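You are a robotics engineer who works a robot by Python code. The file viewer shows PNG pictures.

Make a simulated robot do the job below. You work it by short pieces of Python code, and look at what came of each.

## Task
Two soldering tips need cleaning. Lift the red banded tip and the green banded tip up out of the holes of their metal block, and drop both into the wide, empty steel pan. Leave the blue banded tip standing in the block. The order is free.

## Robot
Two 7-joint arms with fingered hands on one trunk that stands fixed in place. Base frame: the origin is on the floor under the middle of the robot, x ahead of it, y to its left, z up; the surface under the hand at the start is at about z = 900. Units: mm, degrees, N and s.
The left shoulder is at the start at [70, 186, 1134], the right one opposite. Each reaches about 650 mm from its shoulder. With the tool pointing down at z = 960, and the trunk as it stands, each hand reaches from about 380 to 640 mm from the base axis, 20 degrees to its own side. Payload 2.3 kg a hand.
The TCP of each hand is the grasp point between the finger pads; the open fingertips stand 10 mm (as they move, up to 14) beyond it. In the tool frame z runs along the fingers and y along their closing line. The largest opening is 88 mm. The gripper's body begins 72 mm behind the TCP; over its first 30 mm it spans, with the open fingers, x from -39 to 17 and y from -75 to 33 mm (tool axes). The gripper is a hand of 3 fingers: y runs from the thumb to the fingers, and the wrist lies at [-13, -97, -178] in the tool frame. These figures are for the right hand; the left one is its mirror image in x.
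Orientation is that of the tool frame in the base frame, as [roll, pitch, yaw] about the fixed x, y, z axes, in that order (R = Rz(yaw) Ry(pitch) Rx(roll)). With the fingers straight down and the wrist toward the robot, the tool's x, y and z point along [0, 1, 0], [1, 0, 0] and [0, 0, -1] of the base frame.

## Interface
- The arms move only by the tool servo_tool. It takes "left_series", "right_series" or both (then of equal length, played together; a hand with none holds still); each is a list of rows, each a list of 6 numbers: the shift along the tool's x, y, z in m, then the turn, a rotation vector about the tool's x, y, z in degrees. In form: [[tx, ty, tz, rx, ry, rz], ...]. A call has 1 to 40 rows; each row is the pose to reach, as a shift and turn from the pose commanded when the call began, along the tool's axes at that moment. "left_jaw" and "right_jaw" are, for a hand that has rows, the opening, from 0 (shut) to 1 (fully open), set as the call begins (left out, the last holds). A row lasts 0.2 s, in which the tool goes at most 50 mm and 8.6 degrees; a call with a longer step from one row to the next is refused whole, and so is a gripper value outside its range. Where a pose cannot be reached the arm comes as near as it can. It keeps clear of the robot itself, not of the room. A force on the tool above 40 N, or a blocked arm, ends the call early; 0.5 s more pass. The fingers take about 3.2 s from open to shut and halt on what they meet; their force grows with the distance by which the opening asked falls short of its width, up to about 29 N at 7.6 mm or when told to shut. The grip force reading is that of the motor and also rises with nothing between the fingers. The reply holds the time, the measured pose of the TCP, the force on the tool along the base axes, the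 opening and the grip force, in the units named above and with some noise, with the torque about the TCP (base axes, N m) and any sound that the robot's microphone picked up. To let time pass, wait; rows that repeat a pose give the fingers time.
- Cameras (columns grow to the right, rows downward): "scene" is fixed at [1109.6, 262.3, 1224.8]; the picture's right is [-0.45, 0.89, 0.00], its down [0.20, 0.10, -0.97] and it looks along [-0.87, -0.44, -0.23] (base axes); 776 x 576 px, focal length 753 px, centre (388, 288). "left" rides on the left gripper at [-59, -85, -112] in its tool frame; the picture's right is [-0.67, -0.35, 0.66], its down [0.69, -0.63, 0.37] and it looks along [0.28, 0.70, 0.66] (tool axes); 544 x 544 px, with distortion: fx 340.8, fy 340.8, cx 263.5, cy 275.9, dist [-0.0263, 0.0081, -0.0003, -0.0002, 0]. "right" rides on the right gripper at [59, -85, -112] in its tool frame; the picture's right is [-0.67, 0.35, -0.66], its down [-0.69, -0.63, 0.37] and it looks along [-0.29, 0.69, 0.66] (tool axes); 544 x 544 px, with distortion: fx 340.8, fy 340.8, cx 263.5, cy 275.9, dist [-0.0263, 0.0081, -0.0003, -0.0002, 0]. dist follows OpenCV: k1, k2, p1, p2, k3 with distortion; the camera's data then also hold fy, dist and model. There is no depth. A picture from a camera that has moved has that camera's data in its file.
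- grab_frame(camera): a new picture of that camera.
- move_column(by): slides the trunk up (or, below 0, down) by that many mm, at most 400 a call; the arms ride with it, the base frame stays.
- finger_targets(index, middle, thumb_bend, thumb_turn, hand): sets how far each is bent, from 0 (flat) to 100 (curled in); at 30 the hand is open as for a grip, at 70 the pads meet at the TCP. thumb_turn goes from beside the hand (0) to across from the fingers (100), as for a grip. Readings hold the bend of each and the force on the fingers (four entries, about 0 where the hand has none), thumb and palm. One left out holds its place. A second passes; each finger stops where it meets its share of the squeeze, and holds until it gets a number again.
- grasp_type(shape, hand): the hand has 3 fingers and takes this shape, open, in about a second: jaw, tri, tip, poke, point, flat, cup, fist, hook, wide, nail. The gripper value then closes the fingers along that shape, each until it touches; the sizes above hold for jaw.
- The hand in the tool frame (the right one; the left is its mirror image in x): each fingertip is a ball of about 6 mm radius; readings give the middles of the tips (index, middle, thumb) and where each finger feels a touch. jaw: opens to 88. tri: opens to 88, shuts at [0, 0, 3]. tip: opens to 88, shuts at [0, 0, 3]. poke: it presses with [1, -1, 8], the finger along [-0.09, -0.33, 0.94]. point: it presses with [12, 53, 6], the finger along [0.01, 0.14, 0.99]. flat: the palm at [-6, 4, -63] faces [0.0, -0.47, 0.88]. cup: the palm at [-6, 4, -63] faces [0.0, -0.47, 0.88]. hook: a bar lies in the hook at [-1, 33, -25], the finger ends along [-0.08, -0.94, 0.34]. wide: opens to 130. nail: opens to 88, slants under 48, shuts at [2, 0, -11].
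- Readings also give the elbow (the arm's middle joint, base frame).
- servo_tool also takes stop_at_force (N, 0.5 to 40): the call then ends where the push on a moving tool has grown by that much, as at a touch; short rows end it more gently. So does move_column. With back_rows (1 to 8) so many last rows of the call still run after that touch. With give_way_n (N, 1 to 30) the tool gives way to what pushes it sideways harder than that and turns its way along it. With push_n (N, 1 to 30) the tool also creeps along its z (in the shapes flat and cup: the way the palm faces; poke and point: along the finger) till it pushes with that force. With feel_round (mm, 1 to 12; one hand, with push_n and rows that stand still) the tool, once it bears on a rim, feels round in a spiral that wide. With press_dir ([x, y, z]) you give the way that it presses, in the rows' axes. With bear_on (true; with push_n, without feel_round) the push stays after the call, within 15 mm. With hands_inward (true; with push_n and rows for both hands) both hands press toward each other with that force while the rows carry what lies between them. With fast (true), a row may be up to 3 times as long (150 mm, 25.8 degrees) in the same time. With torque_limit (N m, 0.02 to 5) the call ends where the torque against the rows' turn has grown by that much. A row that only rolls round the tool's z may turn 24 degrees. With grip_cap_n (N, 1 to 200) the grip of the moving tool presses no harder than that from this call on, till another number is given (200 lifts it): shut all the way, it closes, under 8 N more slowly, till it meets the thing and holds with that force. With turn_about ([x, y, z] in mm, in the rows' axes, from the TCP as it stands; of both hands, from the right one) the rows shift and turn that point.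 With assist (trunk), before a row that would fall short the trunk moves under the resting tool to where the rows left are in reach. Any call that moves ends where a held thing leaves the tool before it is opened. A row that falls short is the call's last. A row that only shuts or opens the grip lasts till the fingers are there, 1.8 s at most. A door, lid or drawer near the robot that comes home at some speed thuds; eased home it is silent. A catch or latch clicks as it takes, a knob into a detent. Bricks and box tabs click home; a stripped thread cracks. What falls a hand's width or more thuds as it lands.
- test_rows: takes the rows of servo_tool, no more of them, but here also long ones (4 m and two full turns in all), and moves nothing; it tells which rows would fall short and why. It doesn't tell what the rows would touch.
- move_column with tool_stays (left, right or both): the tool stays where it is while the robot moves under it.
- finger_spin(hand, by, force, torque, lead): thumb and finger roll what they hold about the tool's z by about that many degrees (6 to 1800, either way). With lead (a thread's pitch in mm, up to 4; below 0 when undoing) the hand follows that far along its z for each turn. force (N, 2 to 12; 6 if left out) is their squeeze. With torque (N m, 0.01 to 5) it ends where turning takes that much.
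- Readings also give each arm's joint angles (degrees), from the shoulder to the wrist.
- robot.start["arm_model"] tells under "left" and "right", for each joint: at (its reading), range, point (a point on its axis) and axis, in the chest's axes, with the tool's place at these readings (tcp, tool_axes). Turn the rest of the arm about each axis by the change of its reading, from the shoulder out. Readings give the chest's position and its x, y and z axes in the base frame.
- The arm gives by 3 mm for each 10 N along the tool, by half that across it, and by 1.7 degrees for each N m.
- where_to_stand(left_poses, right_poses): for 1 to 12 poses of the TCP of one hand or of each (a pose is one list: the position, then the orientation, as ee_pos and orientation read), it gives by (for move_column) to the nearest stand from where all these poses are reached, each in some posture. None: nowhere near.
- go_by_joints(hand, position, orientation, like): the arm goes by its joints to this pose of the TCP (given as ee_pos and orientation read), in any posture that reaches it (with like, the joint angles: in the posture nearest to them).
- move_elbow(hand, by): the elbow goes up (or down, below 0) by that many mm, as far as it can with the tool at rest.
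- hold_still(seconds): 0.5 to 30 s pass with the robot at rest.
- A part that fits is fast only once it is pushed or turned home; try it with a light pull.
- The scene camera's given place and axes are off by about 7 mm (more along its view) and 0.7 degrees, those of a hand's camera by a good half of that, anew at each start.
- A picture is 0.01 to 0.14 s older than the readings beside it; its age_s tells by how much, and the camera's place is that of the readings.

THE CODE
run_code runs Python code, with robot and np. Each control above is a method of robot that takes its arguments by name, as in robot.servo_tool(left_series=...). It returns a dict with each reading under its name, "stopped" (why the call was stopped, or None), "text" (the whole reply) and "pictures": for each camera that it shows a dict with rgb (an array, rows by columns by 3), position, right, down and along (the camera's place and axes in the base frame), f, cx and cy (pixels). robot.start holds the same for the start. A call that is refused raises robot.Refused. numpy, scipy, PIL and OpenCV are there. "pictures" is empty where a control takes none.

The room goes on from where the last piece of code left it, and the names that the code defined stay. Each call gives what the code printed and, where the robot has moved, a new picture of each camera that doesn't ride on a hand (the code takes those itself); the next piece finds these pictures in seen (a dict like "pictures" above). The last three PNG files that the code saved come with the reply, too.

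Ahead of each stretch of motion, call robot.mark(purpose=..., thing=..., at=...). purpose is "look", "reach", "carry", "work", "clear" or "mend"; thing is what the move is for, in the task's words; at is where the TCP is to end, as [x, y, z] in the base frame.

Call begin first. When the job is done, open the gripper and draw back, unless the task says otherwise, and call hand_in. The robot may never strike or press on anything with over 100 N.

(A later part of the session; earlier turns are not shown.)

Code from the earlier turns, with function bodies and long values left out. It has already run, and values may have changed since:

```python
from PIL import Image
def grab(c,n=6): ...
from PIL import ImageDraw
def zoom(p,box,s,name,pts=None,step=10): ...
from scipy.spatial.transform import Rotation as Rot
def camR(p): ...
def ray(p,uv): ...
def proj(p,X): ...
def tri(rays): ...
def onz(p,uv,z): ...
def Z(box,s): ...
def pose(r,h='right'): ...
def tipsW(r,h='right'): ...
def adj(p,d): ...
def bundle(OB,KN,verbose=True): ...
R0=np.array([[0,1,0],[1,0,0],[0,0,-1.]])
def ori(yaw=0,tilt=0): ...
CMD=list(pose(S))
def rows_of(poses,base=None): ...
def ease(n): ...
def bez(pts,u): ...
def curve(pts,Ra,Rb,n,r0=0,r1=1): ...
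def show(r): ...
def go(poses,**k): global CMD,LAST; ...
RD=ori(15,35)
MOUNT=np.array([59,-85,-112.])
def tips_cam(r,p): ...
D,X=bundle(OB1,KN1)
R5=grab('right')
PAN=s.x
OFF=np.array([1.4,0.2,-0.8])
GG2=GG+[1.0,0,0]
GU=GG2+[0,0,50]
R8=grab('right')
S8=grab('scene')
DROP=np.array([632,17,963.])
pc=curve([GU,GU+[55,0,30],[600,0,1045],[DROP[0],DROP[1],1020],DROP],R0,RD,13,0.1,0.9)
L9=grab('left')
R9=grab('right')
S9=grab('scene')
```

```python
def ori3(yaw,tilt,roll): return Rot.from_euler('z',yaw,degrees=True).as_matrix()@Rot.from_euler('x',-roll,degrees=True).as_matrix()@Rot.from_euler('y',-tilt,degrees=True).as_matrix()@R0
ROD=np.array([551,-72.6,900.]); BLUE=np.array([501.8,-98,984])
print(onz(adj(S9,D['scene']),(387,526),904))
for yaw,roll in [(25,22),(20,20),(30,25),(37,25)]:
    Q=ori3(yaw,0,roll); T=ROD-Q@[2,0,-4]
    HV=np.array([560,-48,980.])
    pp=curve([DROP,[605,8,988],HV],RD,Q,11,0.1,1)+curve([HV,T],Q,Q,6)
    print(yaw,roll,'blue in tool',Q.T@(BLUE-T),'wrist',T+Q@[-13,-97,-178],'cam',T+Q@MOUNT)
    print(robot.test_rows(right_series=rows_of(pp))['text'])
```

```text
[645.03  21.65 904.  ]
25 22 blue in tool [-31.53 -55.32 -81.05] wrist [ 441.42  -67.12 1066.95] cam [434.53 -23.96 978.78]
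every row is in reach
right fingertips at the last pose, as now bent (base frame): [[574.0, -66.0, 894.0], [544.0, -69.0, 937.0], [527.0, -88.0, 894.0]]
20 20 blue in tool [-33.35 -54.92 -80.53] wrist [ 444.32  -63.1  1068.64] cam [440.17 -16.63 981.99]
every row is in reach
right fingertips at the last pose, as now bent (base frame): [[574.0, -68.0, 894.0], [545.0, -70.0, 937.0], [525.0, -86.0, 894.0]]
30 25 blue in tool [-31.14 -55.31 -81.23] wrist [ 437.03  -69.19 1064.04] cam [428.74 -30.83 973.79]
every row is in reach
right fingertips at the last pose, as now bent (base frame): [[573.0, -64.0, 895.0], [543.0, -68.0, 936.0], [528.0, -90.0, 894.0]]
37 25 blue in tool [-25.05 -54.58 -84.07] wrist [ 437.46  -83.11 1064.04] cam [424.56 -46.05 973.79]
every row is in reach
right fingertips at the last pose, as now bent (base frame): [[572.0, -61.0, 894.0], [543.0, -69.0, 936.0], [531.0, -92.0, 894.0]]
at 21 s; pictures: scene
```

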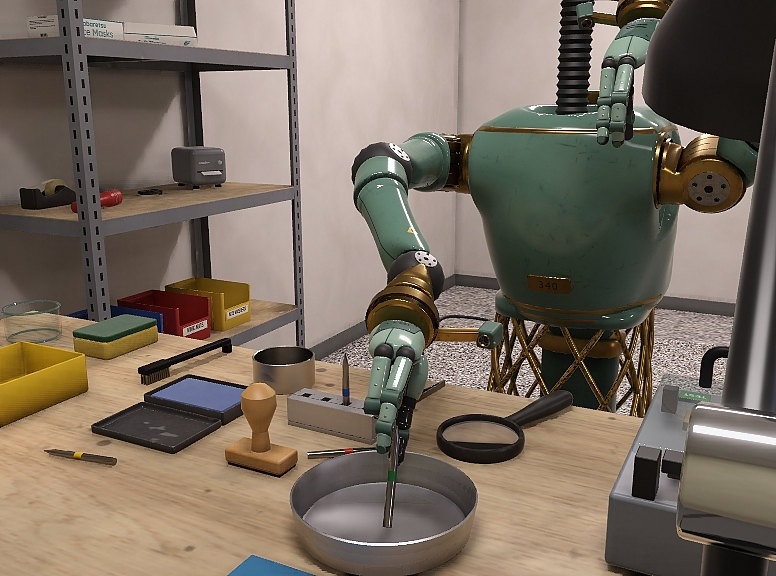

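```python
Q=ori3(27,0,25); HV=np.array([560,-48,975.])
robot.mark(purpose='mend',thing='red banded tip',at=HV.tolist())
r=go(curve([DROP,[596,8,966],[580,-5,985],HV],RD,Q,12,0.12,1))
R10=grab('right'); S10=grab('scene')
Image.fromarray(R10['rgb']).resize((1088,1088),Image.BICUBIC).save('r0.png')
```

```text
stopped None t 24.2
t: 24.2
right_ee_pos: [558.8, -47.7, 977.2]
right_orientation: [180.0, 24.9, 116.9]
right_wrist_force: [0.1, -0.1, -0.7]
right_moment: [0.02, 0.04, 0.01]
right_grip_width: 39.2
right_grasp_force: 0.0
right_shape: tip
right_bend: [52.0, 93.0, 52.0, 100.0]
right_finger forces: [0.1, 0.0, 0.0, 0.0, 0.0, 0.0]
right_fingertips: [[0.1, 24.6, 3.2], [-6.9, -3.7, -39.0], [-0.5, -26.5, 2.7]]
right_joint angles: [117.9, -4.9, 36.3, 64.5, -82.8, -37.9, 38.0]
right_elbow: [279.9, -151.9, 1224.7]
right joints allow a turn about the tool's z of: [50.0, -40.0]
trunk travel left (down, up): [-692.0, 148.0]
chest position: [5.1, 2.2, 1136.1]
at 24 s; pictures: scene, r0.png
```

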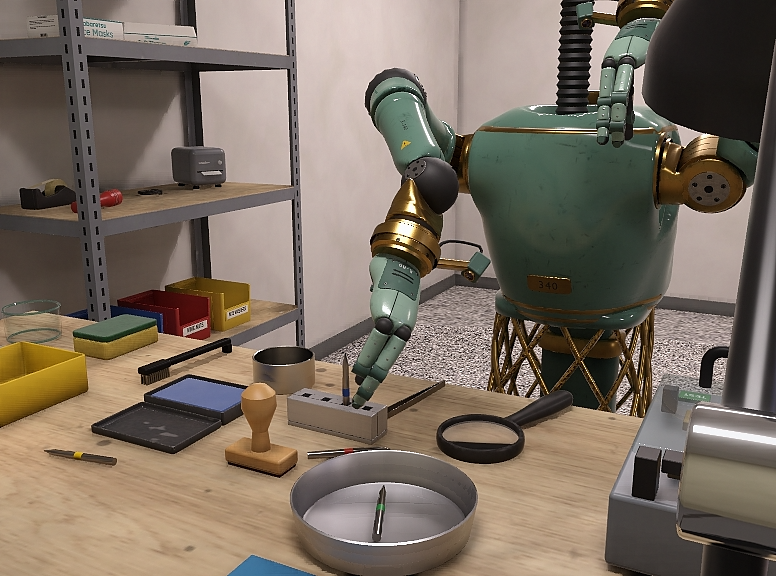

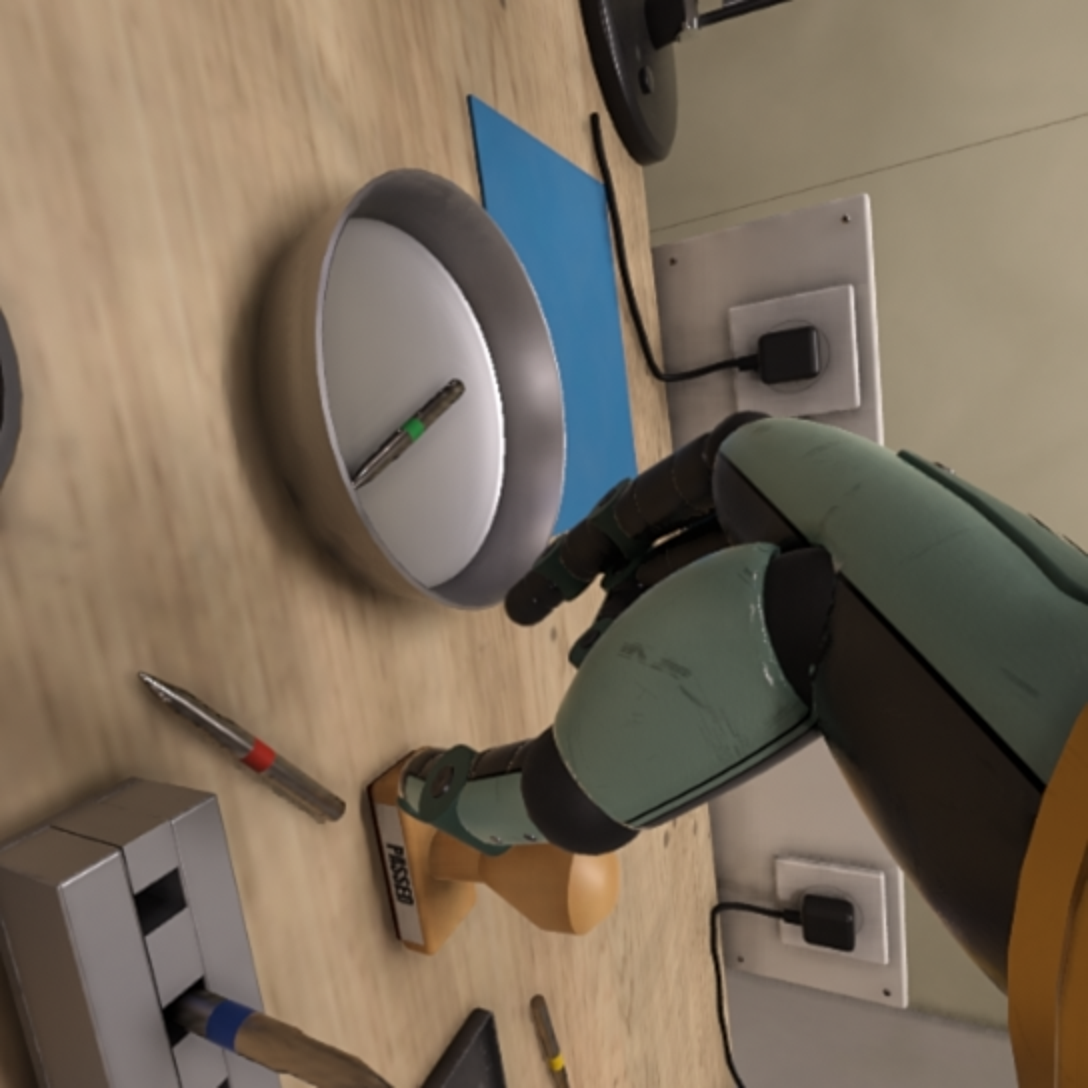

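```python
rc=adj(R10,D['right'])
for n,u,v in [('point',(139,674),(220,429)),('band',(260,756),(563,457)),('butt',(340,811),(820,479))]:
    print(n,tri([ray(rc,Z((0,0),2)(*u)),ray(adj(R5,D['right']),Z((90,240),6)(*v))]),onz(rc,Z((0,0),2)(*u),903.5))
H2p=np.array([554,-66,936.])
robot.mark(purpose='mend',thing='red banded tip',at=[552,-76,897])
r=robot.grasp_type(shape='nail',hand='right'); print(r['right_fingertips'],r['right_grip_width'],r['stopped'])
r=go(curve([HV,[558,-52,948],H2p],Q,Q,12),right_jaw=0.21)
R11=grab('right'); S11=grab('scene'); L11=grab('left'); H11=r
Image.fromarray(R11['rgb']).resize((1088,1088),Image.BICUBIC).save('r0.png')
zoom(S11,(290,290,450,480),6,'s0.png',step=20)
zoom(L11,(340,60,544,260),5,'l0.png',step=20)
```

```text
point (array([520.77, -36.34, 909.12]), [np.float64(0.25918406182435205), np.float64(0.2591840618245032)]) [524.27 -37.8  903.5 ]
band (array([545.76, -68.64, 909.29]), [np.float64(0.2825390005350781), np.float64(0.2825390005348942)]) [550.38 -71.42 903.5 ]
butt (array([ 571.24, -100.02,  905.68]), [np.float64(0.1533063307836572), np.float64(0.1533063307836159)]) [ 573.37 -101.5   903.5 ]
[[0.1, 49.2, 1.8], [-6.9, -3.7, -39.0], [0.0, -49.3, 0.8]] 83.0 None
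stopped None t 29.5
t: 29.5
right_ee_pos: [551.6, -65.4, 936.7]
right_orientation: [180.0, 24.9, 116.9]
right_wrist_force: [0.2, -0.2, -0.9]
right_moment: [0.0, 0.03, 0.0]
right_grip_width: 18.3
right_grasp_force: 0.0
right_shape: nail
right_bend: [72.0, 93.0, 50.0, 100.0]
right_finger forces: [0.0, 0.1, 0.0, 0.0, 0.0, 0.0]
right_fingertips: [[1.8, 14.7, -11.0], [-6.9, -3.7, -39.0], [2.2, -16.0, -11.2]]
right_joint angles: [116.3, -5.1, 29.0, 70.5, -91.2, -30.5, 50.7]
right_elbow: [281.1, -155.3, 1218.5]
right joints allow a turn about the tool's z of: [60.0, -10.0]
trunk travel left (down, up): [-692.0, 148.0]
chest position: [5.1, 2.1, 1136.1]
at 29 s; pictures: scene, r0.png, s0.png, l0.png
```

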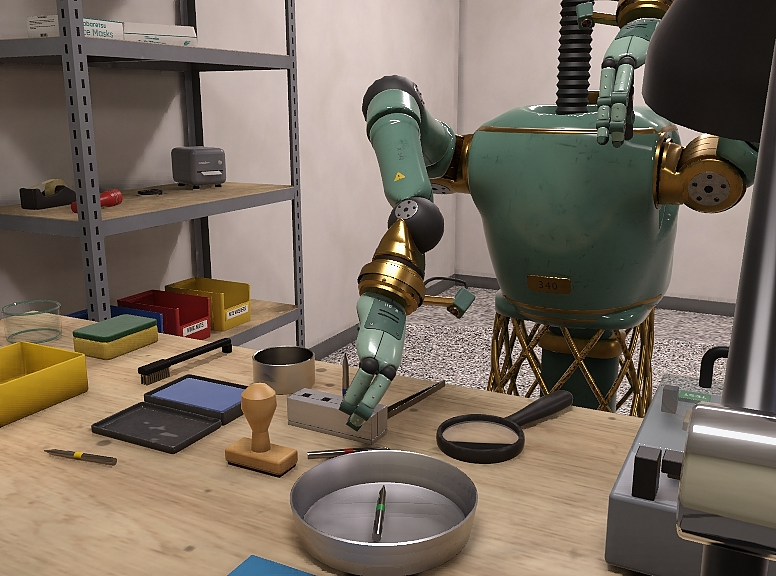

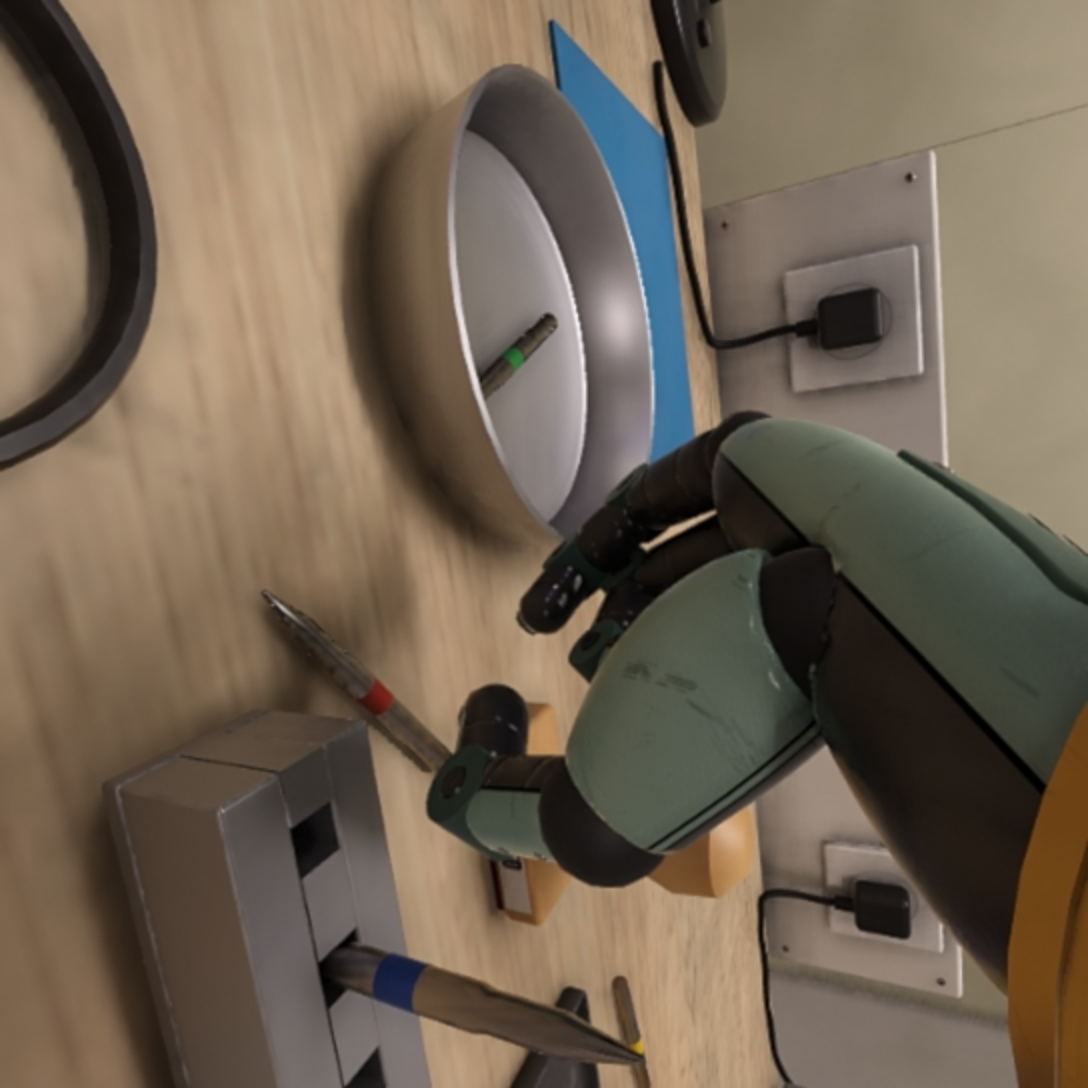

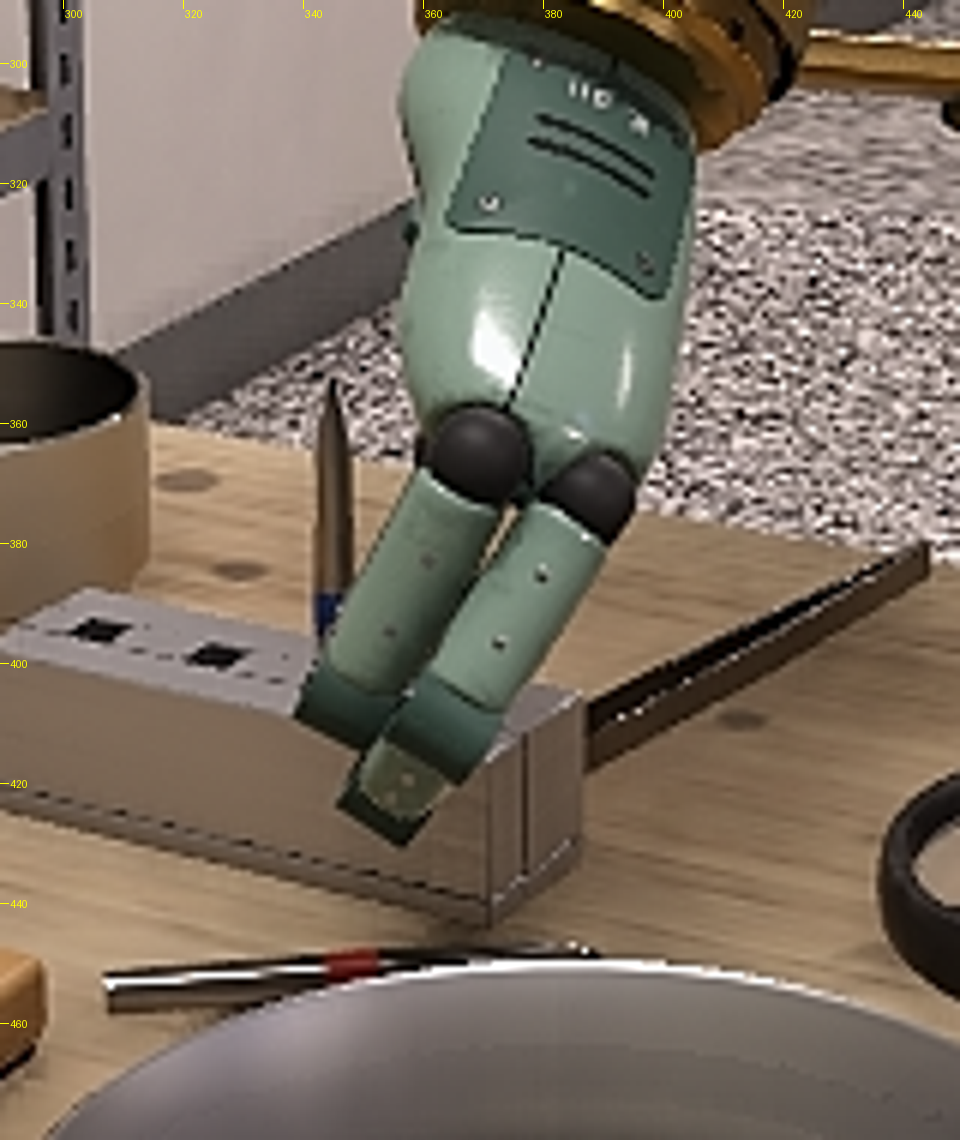

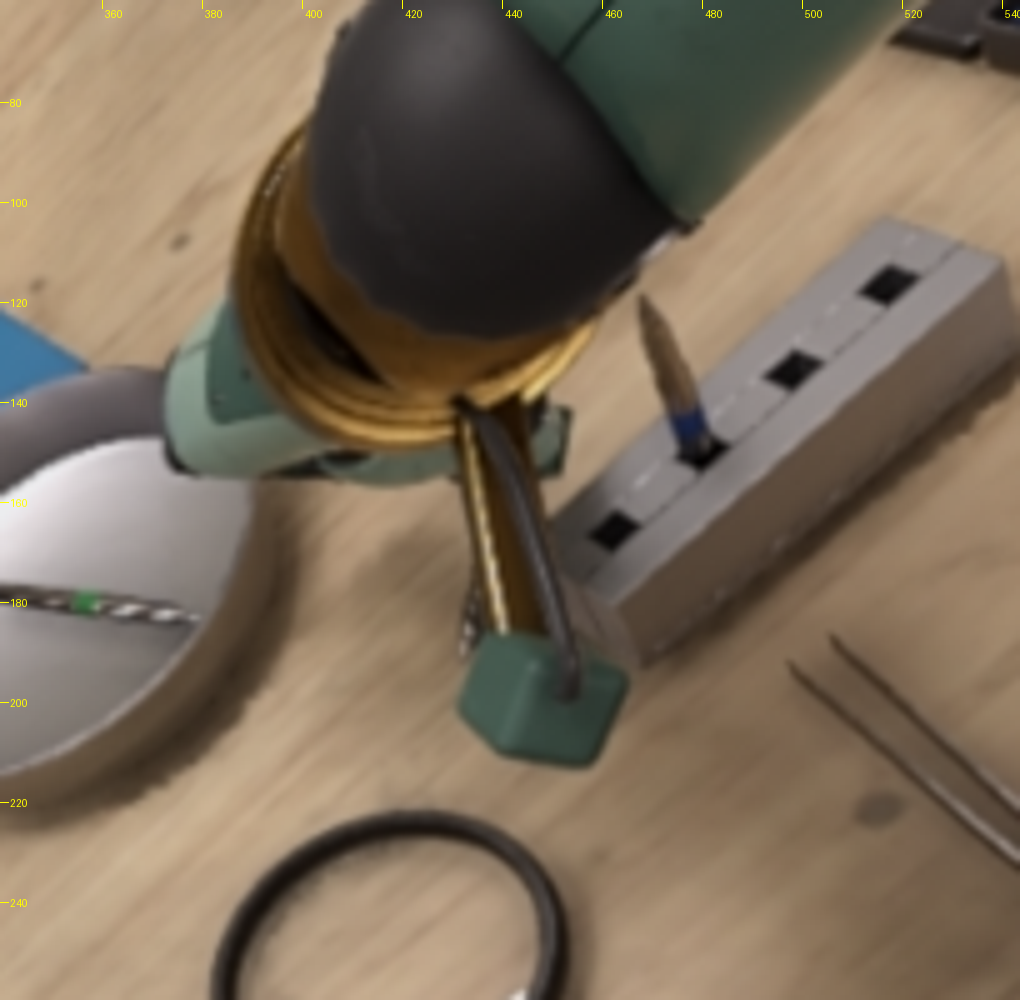

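```python
rc=adj(R11,D['right']); t,R=pose(H11); tc=R11['position']-R@MOUNT; print(tc,t)
def ontoolx(uv,x):
    o,d=ray(rc,uv); o=R.T@(o-tc); d=R.T@d; s=(x-o[0])/d[0]; return o+d*s,s
z=Z((0,0),2)
for n,u,x in [('IP face',(453,782),10),('IP back',(430,815),10),('MCP',(605,820),4),('thumb tip',(494,717),2),('idx tip',(543,609),2),('idx nail',(524,626),2),('DIP',(560,553),9),('PIP',(630,478),11)]:
    print(n,ontoolx(z(*u),x))
for n,u in [('point',(263,592)),('band',(377,697))]: print(n,onz(rc,z(*u),903.3))
print('c1',onz(rc,z(367,723),929.6),'c2',onz(rc,z(220,812),929.6),'c2b',onz(rc,z(104,783),900))
zoom(R11,(190,240,350,460),5,'r0.png',pts=proj(rc,tips_cam(H11,R11)),step=20)
```

```text
[551.55 -65.12 936.55] [551.6 -65.4 936.7]
IP face (array([ 10.  , -37.28, -22.36]), np.float64(114.30646176448215))
IP back (array([ 10.  , -42.85, -20.19]), np.float64(113.89144074675237))
MCP (array([  4.  , -43.78, -52.37]), np.float64(92.09305985916873))
thumb tip (array([  2.  , -15.38, -10.86]), np.float64(136.7873506463099))
idx tip (array([  2.  ,  15.29, -10.3 ]), np.float64(154.9924090559203))
idx nail (array([ 2.  , 11.86, -5.51]), np.float64(156.10166861067367))
DIP (array([  9.  ,  22.55, -19.36]), np.float64(151.59667016103413))
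PIP (array([ 11.  ,  35.5 , -37.59]), np.float64(150.33229972530305))
point [522.8  -36.88 903.3 ]
band [549.02 -70.71 903.3 ]
c1 [517.41 -60.73 929.6 ] c2 [485.61 -59.66 929.6 ] c2b [486.17 -59.28 900.  ]
at 29 s; pictures: r0.png
```

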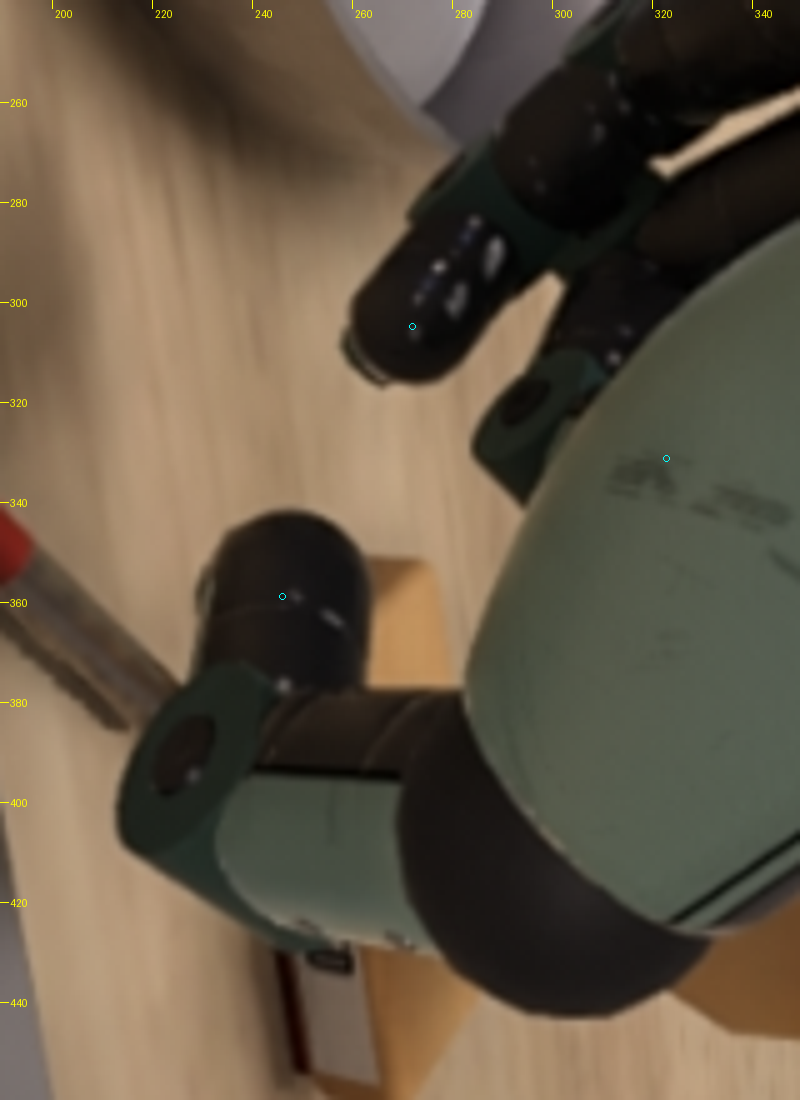

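```python
def seg(a,b,ra,rb,n=7): return [np.r_[np.array(a)*(1-u)+np.array(b)*u,ra*(1-u)+rb*u] for u in np.linspace(0,1,n)]
HM=seg((2,-16,-11),(2,-36.5,-21),7,9.5)+seg((2,-36.5,-21),(4,-44,-52),9,9)+seg((4,-44,-52),(4,-37,-75),10,14)+seg((4,-37,-75),(4,-31,-96),14,13)
HM+=seg((2,15,-11),(2,22.5,-19.5),6,8.5)+seg((2,22.5,-19.5),(4,35.5,-37.5),8,9.5)+seg((4,35.5,-37.5),(8,18,-75),9,9)+seg((-10,5,-28),(-13,28,-33),8,9.5)+seg((-13,28,-33),(-15,18,-75),9,9)
for x in (-26,-11,4): HM+=seg((x*0.6,12,-76),(x,-30,-100),13,13)+seg((x,-30,-100),(x,-66,-115),13,14)
HM+=seg((-13,-72,-135),(-13,-97,-178),34,34)+seg((20,-80,-130),(59,-85,-112),8,8)+[np.array([62,-92,-119,20])]
HM=np.array(HM)
def dbox(Pn,lo,hi):
    q=np.maximum(np.array(lo)-Pn,Pn-np.array(hi)); return np.linalg.norm(np.maximum(q,0),axis=1)+np.minimum(q.max(1),0)
def dvert(Pn,xy,z1,r): return np.linalg.norm(np.c_[Pn[:,:2]-xy,np.maximum(Pn[:,2]-z1,0)],axis=1)-r
def clear(T,Q):
    Pn=HM[:,:3]@Q.T+T; r=HM[:,3]
    pan=np.hypot(np.linalg.norm(Pn[:,:2]-PAN[:2],axis=1)-72,np.maximum(Pn[:,2]-931,0))
    return np.array([(d-r).min() for d in (dbox(Pn,(485,-160,800),(517,-60,930)),dvert(Pn,(501.8,-98),981,3),np.minimum(dvert(Pn,(596,-130),963,16),dbox(Pn,(585,-158,800),(614,-102,920))),pan)])
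ax=np.array([0.612,-0.791,0]); BAND=np.array([549.1,-70.6,900]); SH=np.array([72,-183,1136])
res=[]
for yaw in range(0,85,5):
  for roll in range(-5,31,3):
    for tilt in (-4,0):
      for s in (2,6,10,14,18):
        Qn=ori3(yaw,tilt,roll); T=BAND+ax*s+[0,0,6.5]-Qn@[2,-3.5,-11]
        c=clear(T,Qn); w=T+Qn@[-13,-97,-178]-SH
        res.append((c.min(),yaw,roll,tilt,s,*c,np.linalg.norm(w),np.linalg.norm(w[:2])))
res=np.array(res)
np.set_printoptions(linewidth=150,precision=1)
for s in (2,6,10,14,18):
    m=res[(res[:,4]==s)&(res[:,-1]<436)]; m=m[np.argsort(-m[:,0])][:6]; print(m)
# overlay of the model
im=Image.fromarray(R11['rgb']).resize((1088,1088),Image.BICUBIC); d=ImageDraw.Draw(im)
for h in HM[:63:2]:
    W=tc+R@h[:3]; u=(proj(rc,W)[0]+.5)*2; rr=2*340.8*h[3]/((W-rc['position'])@rc['along']); d.ellipse([u[0]-rr,u[1]-rr,u[0]+rr,u[1]+rr],outline=(0,255,255))
im.save('r0.png')
```

```text
[[  7.8  75.   13.   -4.    2.    8.6   7.8  34.4  13.9 439.2 435.4]
 [  6.5  70.   10.    0.    2.    6.5   7.7  34.3  14.  438.3 433.9]
 [  6.   70.   13.   -4.    2.    6.    6.2  35.6  13.1 433.5 429.6]
 [  5.9  75.   13.    0.    2.    7.7   5.9  34.1  15.4 437.4 432.8]
 [  5.5  80.   16.   -4.    2.    9.7   5.5  32.9  15.8 436.9 432.9]
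 [  5.2  65.    7.    0.    2.    5.2   8.5  31.5  13.3 439.2 434.8]]
[[  8.3  70.   13.   -4.    6.    8.4   8.3  31.7  13.4 435.6 431.8]
 [  8.2  75.   13.    0.    6.   10.    8.2  31.   15.6 439.6 435. ]
 [  7.2  65.   10.   -4.    6.    7.2   9.6  29.7  12.7 437.9 434.3]
 [  7.2  80.   16.   -4.    6.   11.9   7.2  29.9  15.8 439.  435.1]
 [  6.3  70.   13.    0.    6.    7.3   6.3  31.2  14.9 432.8 428.1]
 [  6.1  65.   10.    0.    6.    6.1   8.   29.3  14.2 433.9 429.3]]
[[ 10.4  70.   13.   -4.   10.   10.7  10.4  27.7  13.9 437.7 433.9]
 [  8.7  70.   13.    0.   10.    9.5   8.7  27.2  15.4 435.  430.4]
 [  8.4  65.   10.    0.   10.    8.4  10.6  25.3  14.6 436.1 431.6]
 [  8.3  65.   13.   -4.   10.    8.3   8.9  26.6  13.4 432.5 428.6]
 [  7.9  75.   16.   -4.   10.   11.5   7.9  28.2  15.  435.3 431.3]
 [  7.3  60.    7.    0.   10.    7.3  11.6  23.4  12.2 436.9 432.5]]
[[ 11.5  70.   13.    0.   14.   11.9  11.5  23.3  16.1 437.3 432.6]
 [ 10.7  65.   10.    0.   14.   10.7  13.3  21.4  14.6 438.3 433.8]
 [ 10.6  65.   13.   -4.   14.   10.6  11.4  22.7  13.3 434.6 430.8]
 [ 10.3  75.   16.   -4.   14.   13.8  10.3  24.9  15.5 437.5 433.5]
 [  9.6  60.   10.   -4.   14.    9.6  12.8  20.7  11.  437.  433.3]
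 [  9.6  60.    7.    0.   14.    9.6  14.6  19.5  12.4 439.2 434.8]]
[[ 14.2  70.   13.    0.   18.   14.2  14.4  19.4  16.9 439.5 434.9]
 [ 12.8  65.   13.   -4.   18.   12.8  13.8  18.8  13.5 436.7 432.9]
 [ 12.8  75.   16.   -4.   18.   16.1  12.8  21.7  16.2 439.7 435.7]
 [ 12.4  75.   16.    0.   18.   15.1  12.4  21.2  17.8 438.5 433.7]
 [ 11.5  65.   13.    0.   18.   11.5  12.4  18.4  15.4 433.1 428.4]
 [ 11.4  70.   16.   -4.   18.   13.6  11.4  20.7  15.8 434.2 430.2]]
at 29 s; pictures: r0.png
```

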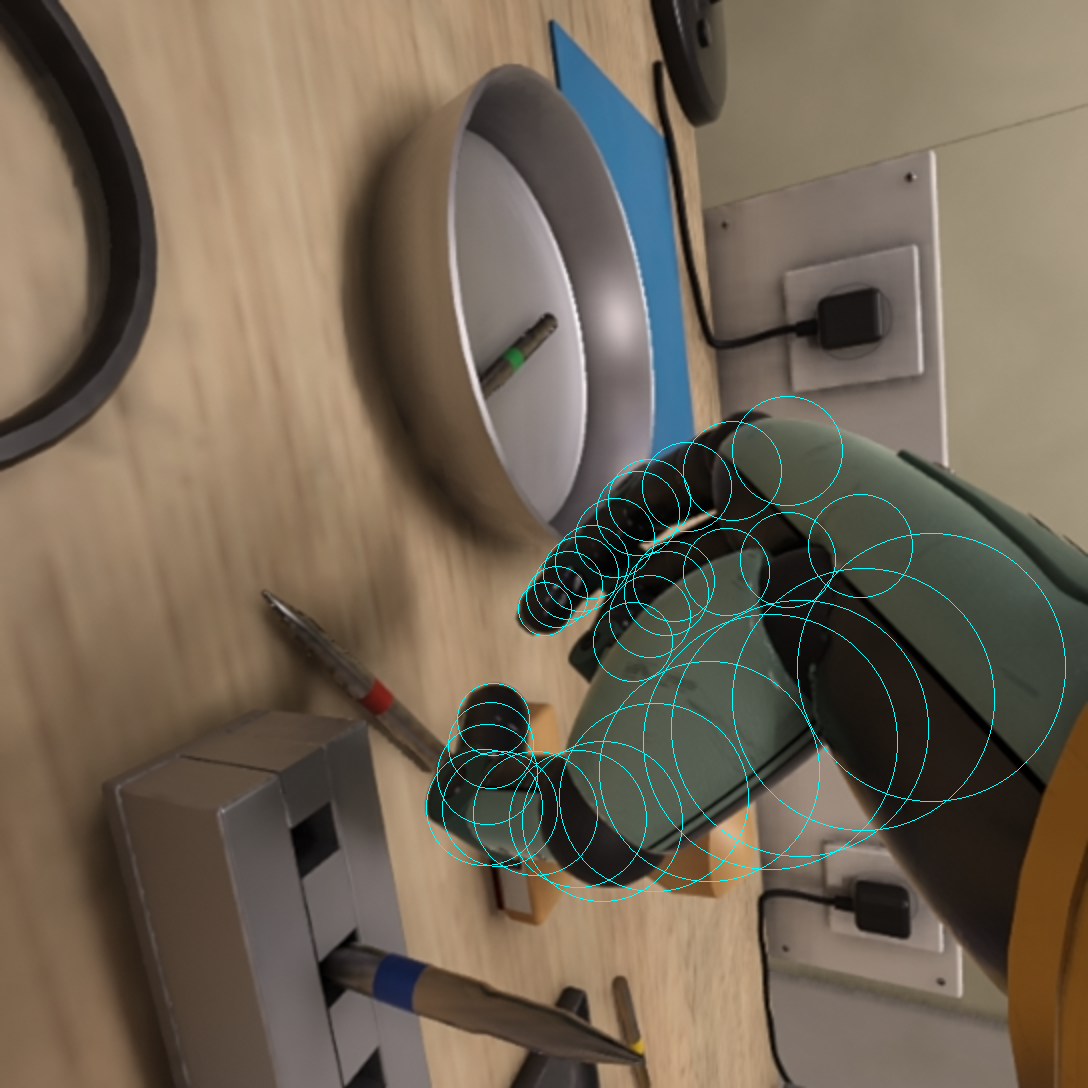

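```python
def plan(yaw,roll,s,tilt=0,h=14):
    Qn=ori3(yaw,tilt,roll); T=BAND+ax*s+[0,0,6.5]-Qn@[2,-3.0,-11]
    A=T+[0,0,h]
    pp=curve([CMD[0],[566,-58,950],A+[8,6,45],A+OFF],CMD[1],Qn,12,0.0,0.72)
    return Qn,T,pp
OFF=np.array([1.8,-0.4,-0.6])
for yaw,roll,s in [(50,1,10),(50,3,12),(54,4,10),(56,6,10),(60,8,10)]:
    Qn,T,pp=plan(yaw,roll,s)
    print(yaw,roll,s,T,clear(T,Qn),np.linalg.norm(T+Qn@[-13,-97,-178]-SH),'path',np.min([clear(p-OFF,q) for p,q in pp],0))
    print(robot.test_rows(right_series=rows_of(pp+[(T+OFF,Qn)]))['text'])
```

```text
50 1 10 [558.8 -77.6 895.5] [ 4.3 12.5 19.2 10. ] 437.2166797001226 path [ 7.1  9.8 24.4 15.6]
every row is in reach
right fingertips at the last pose, as now bent (base frame): [[567.0, -65.0, 906.0], [562.0, -84.0, 935.0], [547.0, -89.0, 906.0]]
50 3 12 [560.3 -79.4 895.6] [ 4.8 12.1 18.  10.3] 434.08623641317973 path [ 8.  10.1 23.4 15.8]
every row is in reach
right fingertips at the last pose, as now bent (base frame): [[568.0, -67.0, 906.0], [562.0, -85.0, 935.0], [548.0, -90.0, 906.0]]
54 4 10 [559.2 -77.7 895.7] [ 5.2 11.5 21.  10.8] 435.8756158697283 path [ 8.5  9.6 26.1 16.1]
every row is in reach
right fingertips at the last pose, as now bent (base frame): [[566.0, -64.0, 906.0], [561.0, -83.0, 935.0], [548.0, -89.0, 906.0]]
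56 6 10 [559.5 -77.8 895.8] [ 5.5 10.5 22.1 11.4] 433.8942674879758 path [ 9.1  9.4 27.1 16.6]
every row is in reach
right fingertips at the last pose, as now bent (base frame): [[565.0, -64.0, 906.0], [560.0, -82.0, 936.0], [548.0, -90.0, 906.0]]
60 8 10 [559.8 -77.7 895.9] [ 6.6 10.4 23.5 12.8] 434.2762688183375 path [10.5  9.5 28.4 17.6]
every row is in reach
right fingertips at the last pose, as now bent (base frame): [[564.0, -63.0, 906.0], [560.0, -81.0, 936.0], [549.0, -90.0, 906.0]]
at 29 s; pictures: scene
```

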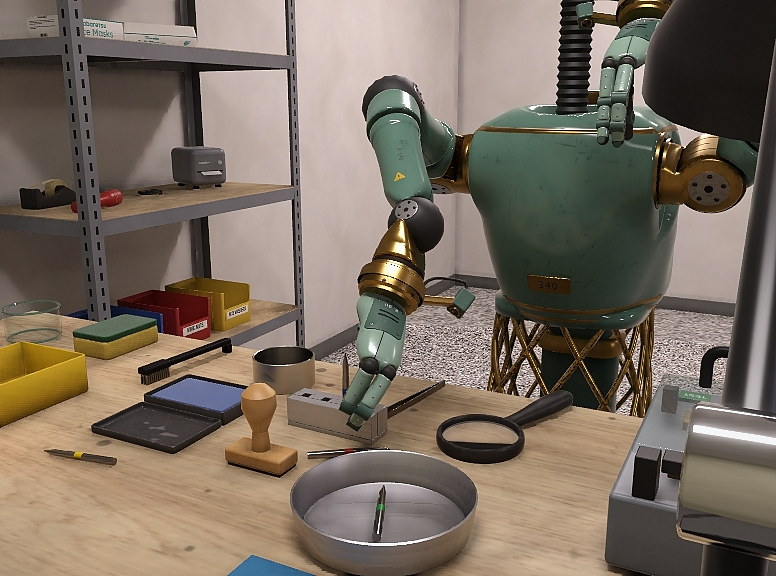

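```python
Qn,T,pp=plan(52,3,9,h=7)
print(clear(T,Qn),np.min([clear(p-OFF,q) for p,q in pp],0))
robot.mark(purpose='mend',thing='red banded tip',at=T.tolist())
r=go(pp)
R12=grab('right'); S12=grab('scene'); L12=grab('left'); H12=r
t,R=pose(r); print(T,R12['position']-R@MOUNT)
rc=adj(R12,D['right']); tp=tips_cam(r,R12)[[0,2]]
zoom(R12,(140,230,400,490),4,'r0.png',pts=proj(rc,np.r_[tp,tp*[1,1,0]+[0,0,900],[BAND+[0,0,3.3]]]),step=20)
zoom(S12,(230,310,410,490),6,'s0.png',step=20)
zoom(L12,(380,50,544,214),6,'l0.png',step=20)
```

```text
[ 4.  10.8 21.3 10.3] [ 5.6  8.3 23.1 12.1]
stopped None t 32.7
t: 32.7
right_ee_pos: [558.4, -77.5, 902.3]
right_orientation: [179.9, 3.1, 142.0]
right_wrist_force: [0.4, 0.2, 0.7]
right_moment: [-0.03, 0.0, 0.01]
right_grip_width: 18.3
right_grasp_force: 0.0
right_shape: nail
right_bend: [72.0, 93.0, 50.0, 100.0]
right_finger forces: [0.0, 0.0, 0.0, 0.1, 0.0, 0.0]
right_fingertips: [[1.8, 14.7, -11.0], [-6.9, -3.7, -39.0], [2.2, -16.0, -11.2]]
right_joint angles: [89.6, 13.8, 69.1, 39.5, -52.9, -43.6, -40.2]
right_elbow: [296.1, -222.3, 1123.4]
right joints allow a turn about the tool's z of: [10.0, 0.0]
trunk travel left (down, up): [-692.0, 148.0]
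chest position: [5.4, 0.8, 1136.2]
[558.5 -76.9 895.6] [558.4 -78.2 900.6]
at 33 s; pictures: scene, r0.png, s0.png, l0.png
```

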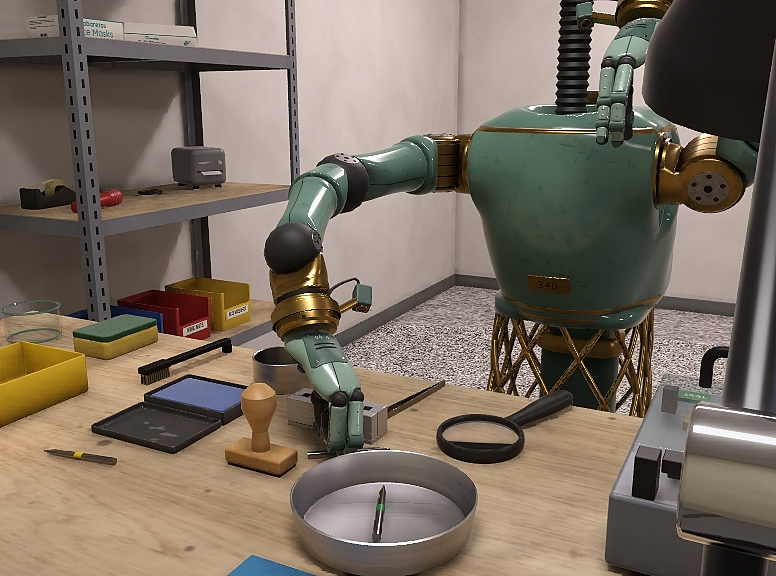

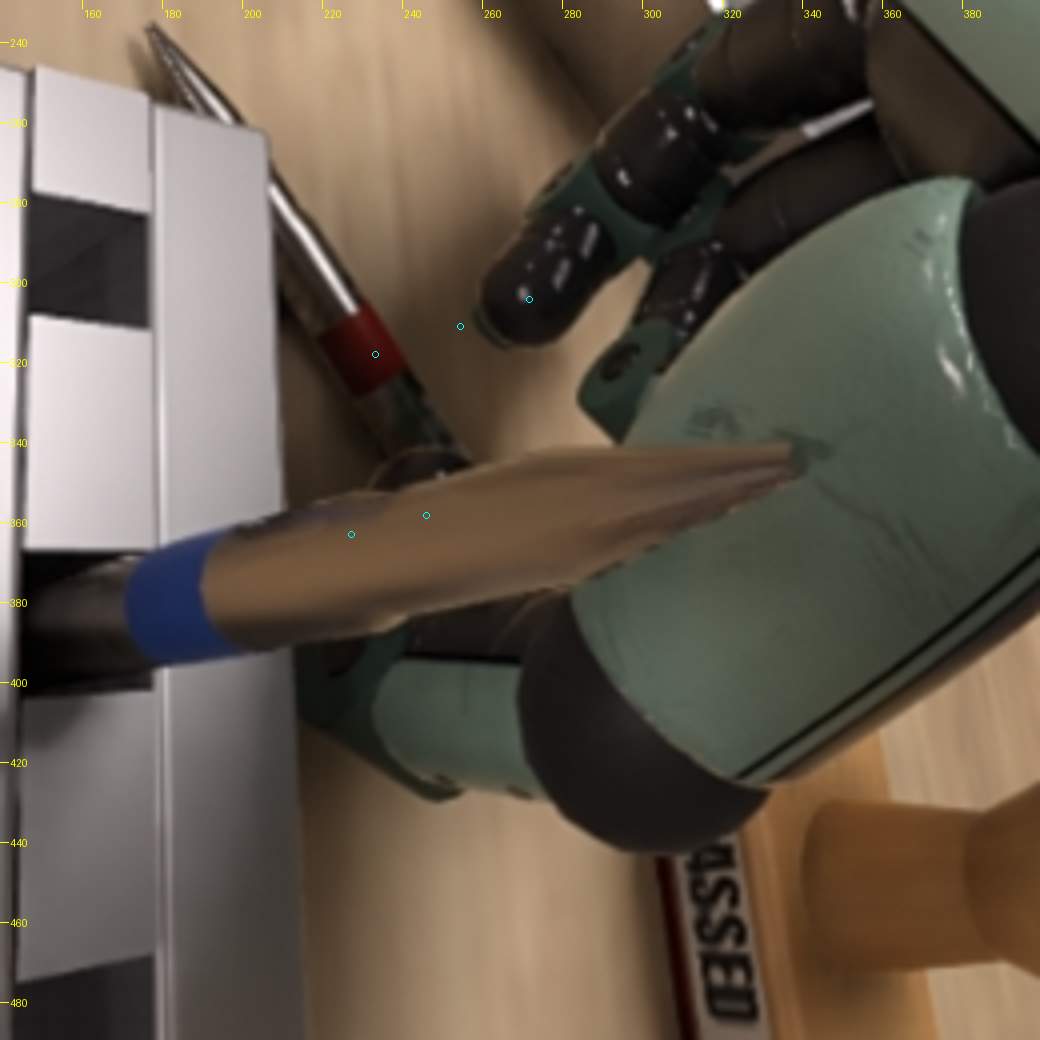

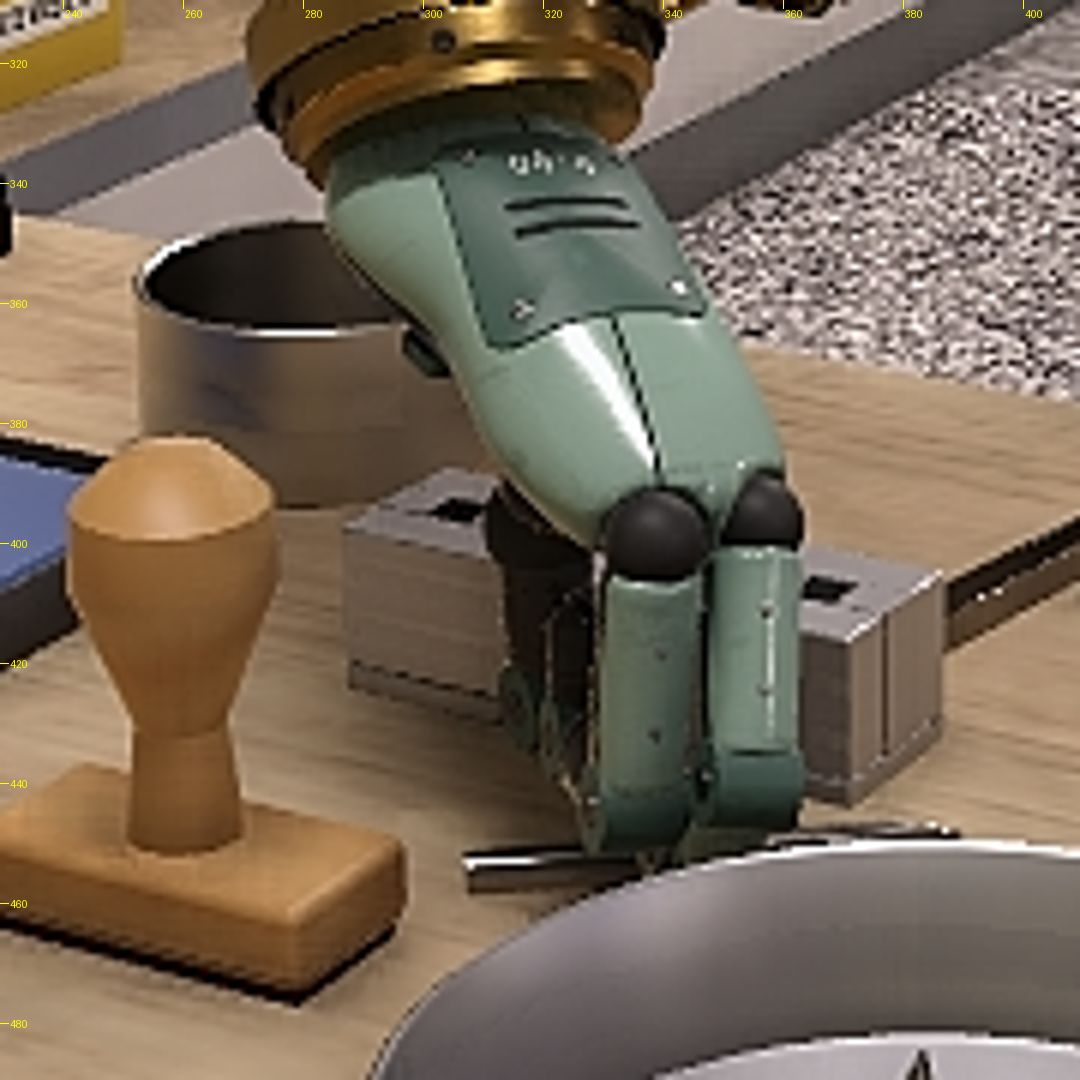

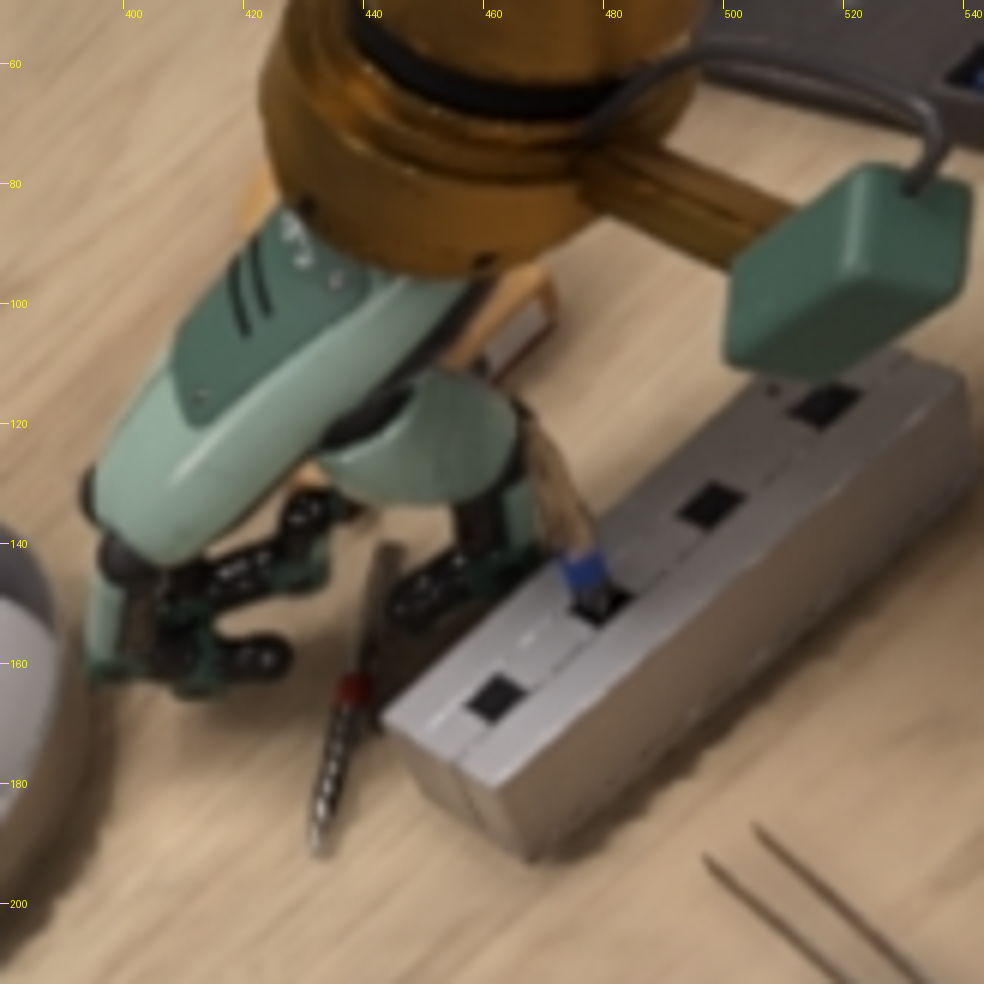

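```python
r=robot.servo_tool(right_series=[[0,0,0.002,0,0,0]]+[[0,0,0.003,0,0,0]]*3,push_n=3); show(r)
if r['right_ee_pos'][2]<898.5:
    r=robot.servo_tool(right_series=[[0,0,0,0,0,0]]*6,right_jaw=0.0,grip_cap_n=5,push_n=3); show(r)
R13=grab('right'); L13=grab('left'); H13=r
zoom(R13,(140,230,400,490),4,'r0.png',step=20)
zoom(L13,(380,90,500,210),8,'l0.png',step=20)
```

```text
stopped None t 33.8
t: 33.8
right_ee_pos: [557.0, -77.0, 894.9]
right_orientation: [179.9, 3.1, 142.0]
right_wrist_force: [0.6, 0.3, 2.3]
right_mean force: [0.27, -0.28, 0.32]
right_moment: [-0.01, 0.0, -0.02]
right_grip_width: 18.4
right_grasp_force: 0.1
right_shape: nail
right_bend: [72.0, 93.0, 50.0, 100.0]
right_finger forces: [1.2, 0.0, 0.1, 0.1, 0.2, 0.1]
right_fingertips: [[1.8, 14.7, -11.0], [-6.9, -3.7, -39.0], [2.2, -16.0, -11.2]]
right_touch: [[5.4, 11.4, -5.5], -, -]
right_joint angles: [88.4, 13.1, 69.3, 37.9, -52.5, -43.3, -41.3]
right_elbow: [296.9, -216.3, 1119.9]
right joints allow a turn about the tool's z of: [10.0, 0.0]
trunk travel left (down, up): [-692.0, 148.0]
chest position: [5.3, 1.0, 1136.3]
stopped None t 36.0
t: 36.0
right_ee_pos: [557.0, -77.0, 894.7]
right_orientation: [-179.9, 3.0, 142.0]
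right_wrist_force: [0.2, -0.4, 0.8]
right_mean force: [0.38, 0.04, 3.07]
right_moment: [0.01, 0.0, 0.02]
right_grip_width: 3.8
right_grasp_force: 5.1
right_shape: nail
right_bend: [75.0, 99.0, 50.0, 100.0]
right_finger forces: [4.9, 0.0, 0.0, 0.1, 3.0, 0.0]
right_fingertips: [[2.8, 5.6, -11.1], [-7.3, -2.9, -47.2], [2.6, -9.6, -12.4]]
right_touch: [[3.4, 4.6, -8.1], -, [0.5, -4.6, -10.3]]
right_joint angles: [88.1, 12.6, 69.6, 36.7, -52.2, -43.7, -42.1]
right_elbow: [298.5, -214.2, 1120.0]
right joints allow a turn about the tool's z of: [10.0, 0.0]
trunk travel left (down, up): [-692.0, 148.0]
chest position: [5.1, 0.0, 1134.2]
at 36 s; pictures: scene, r0.png, l0.png
```

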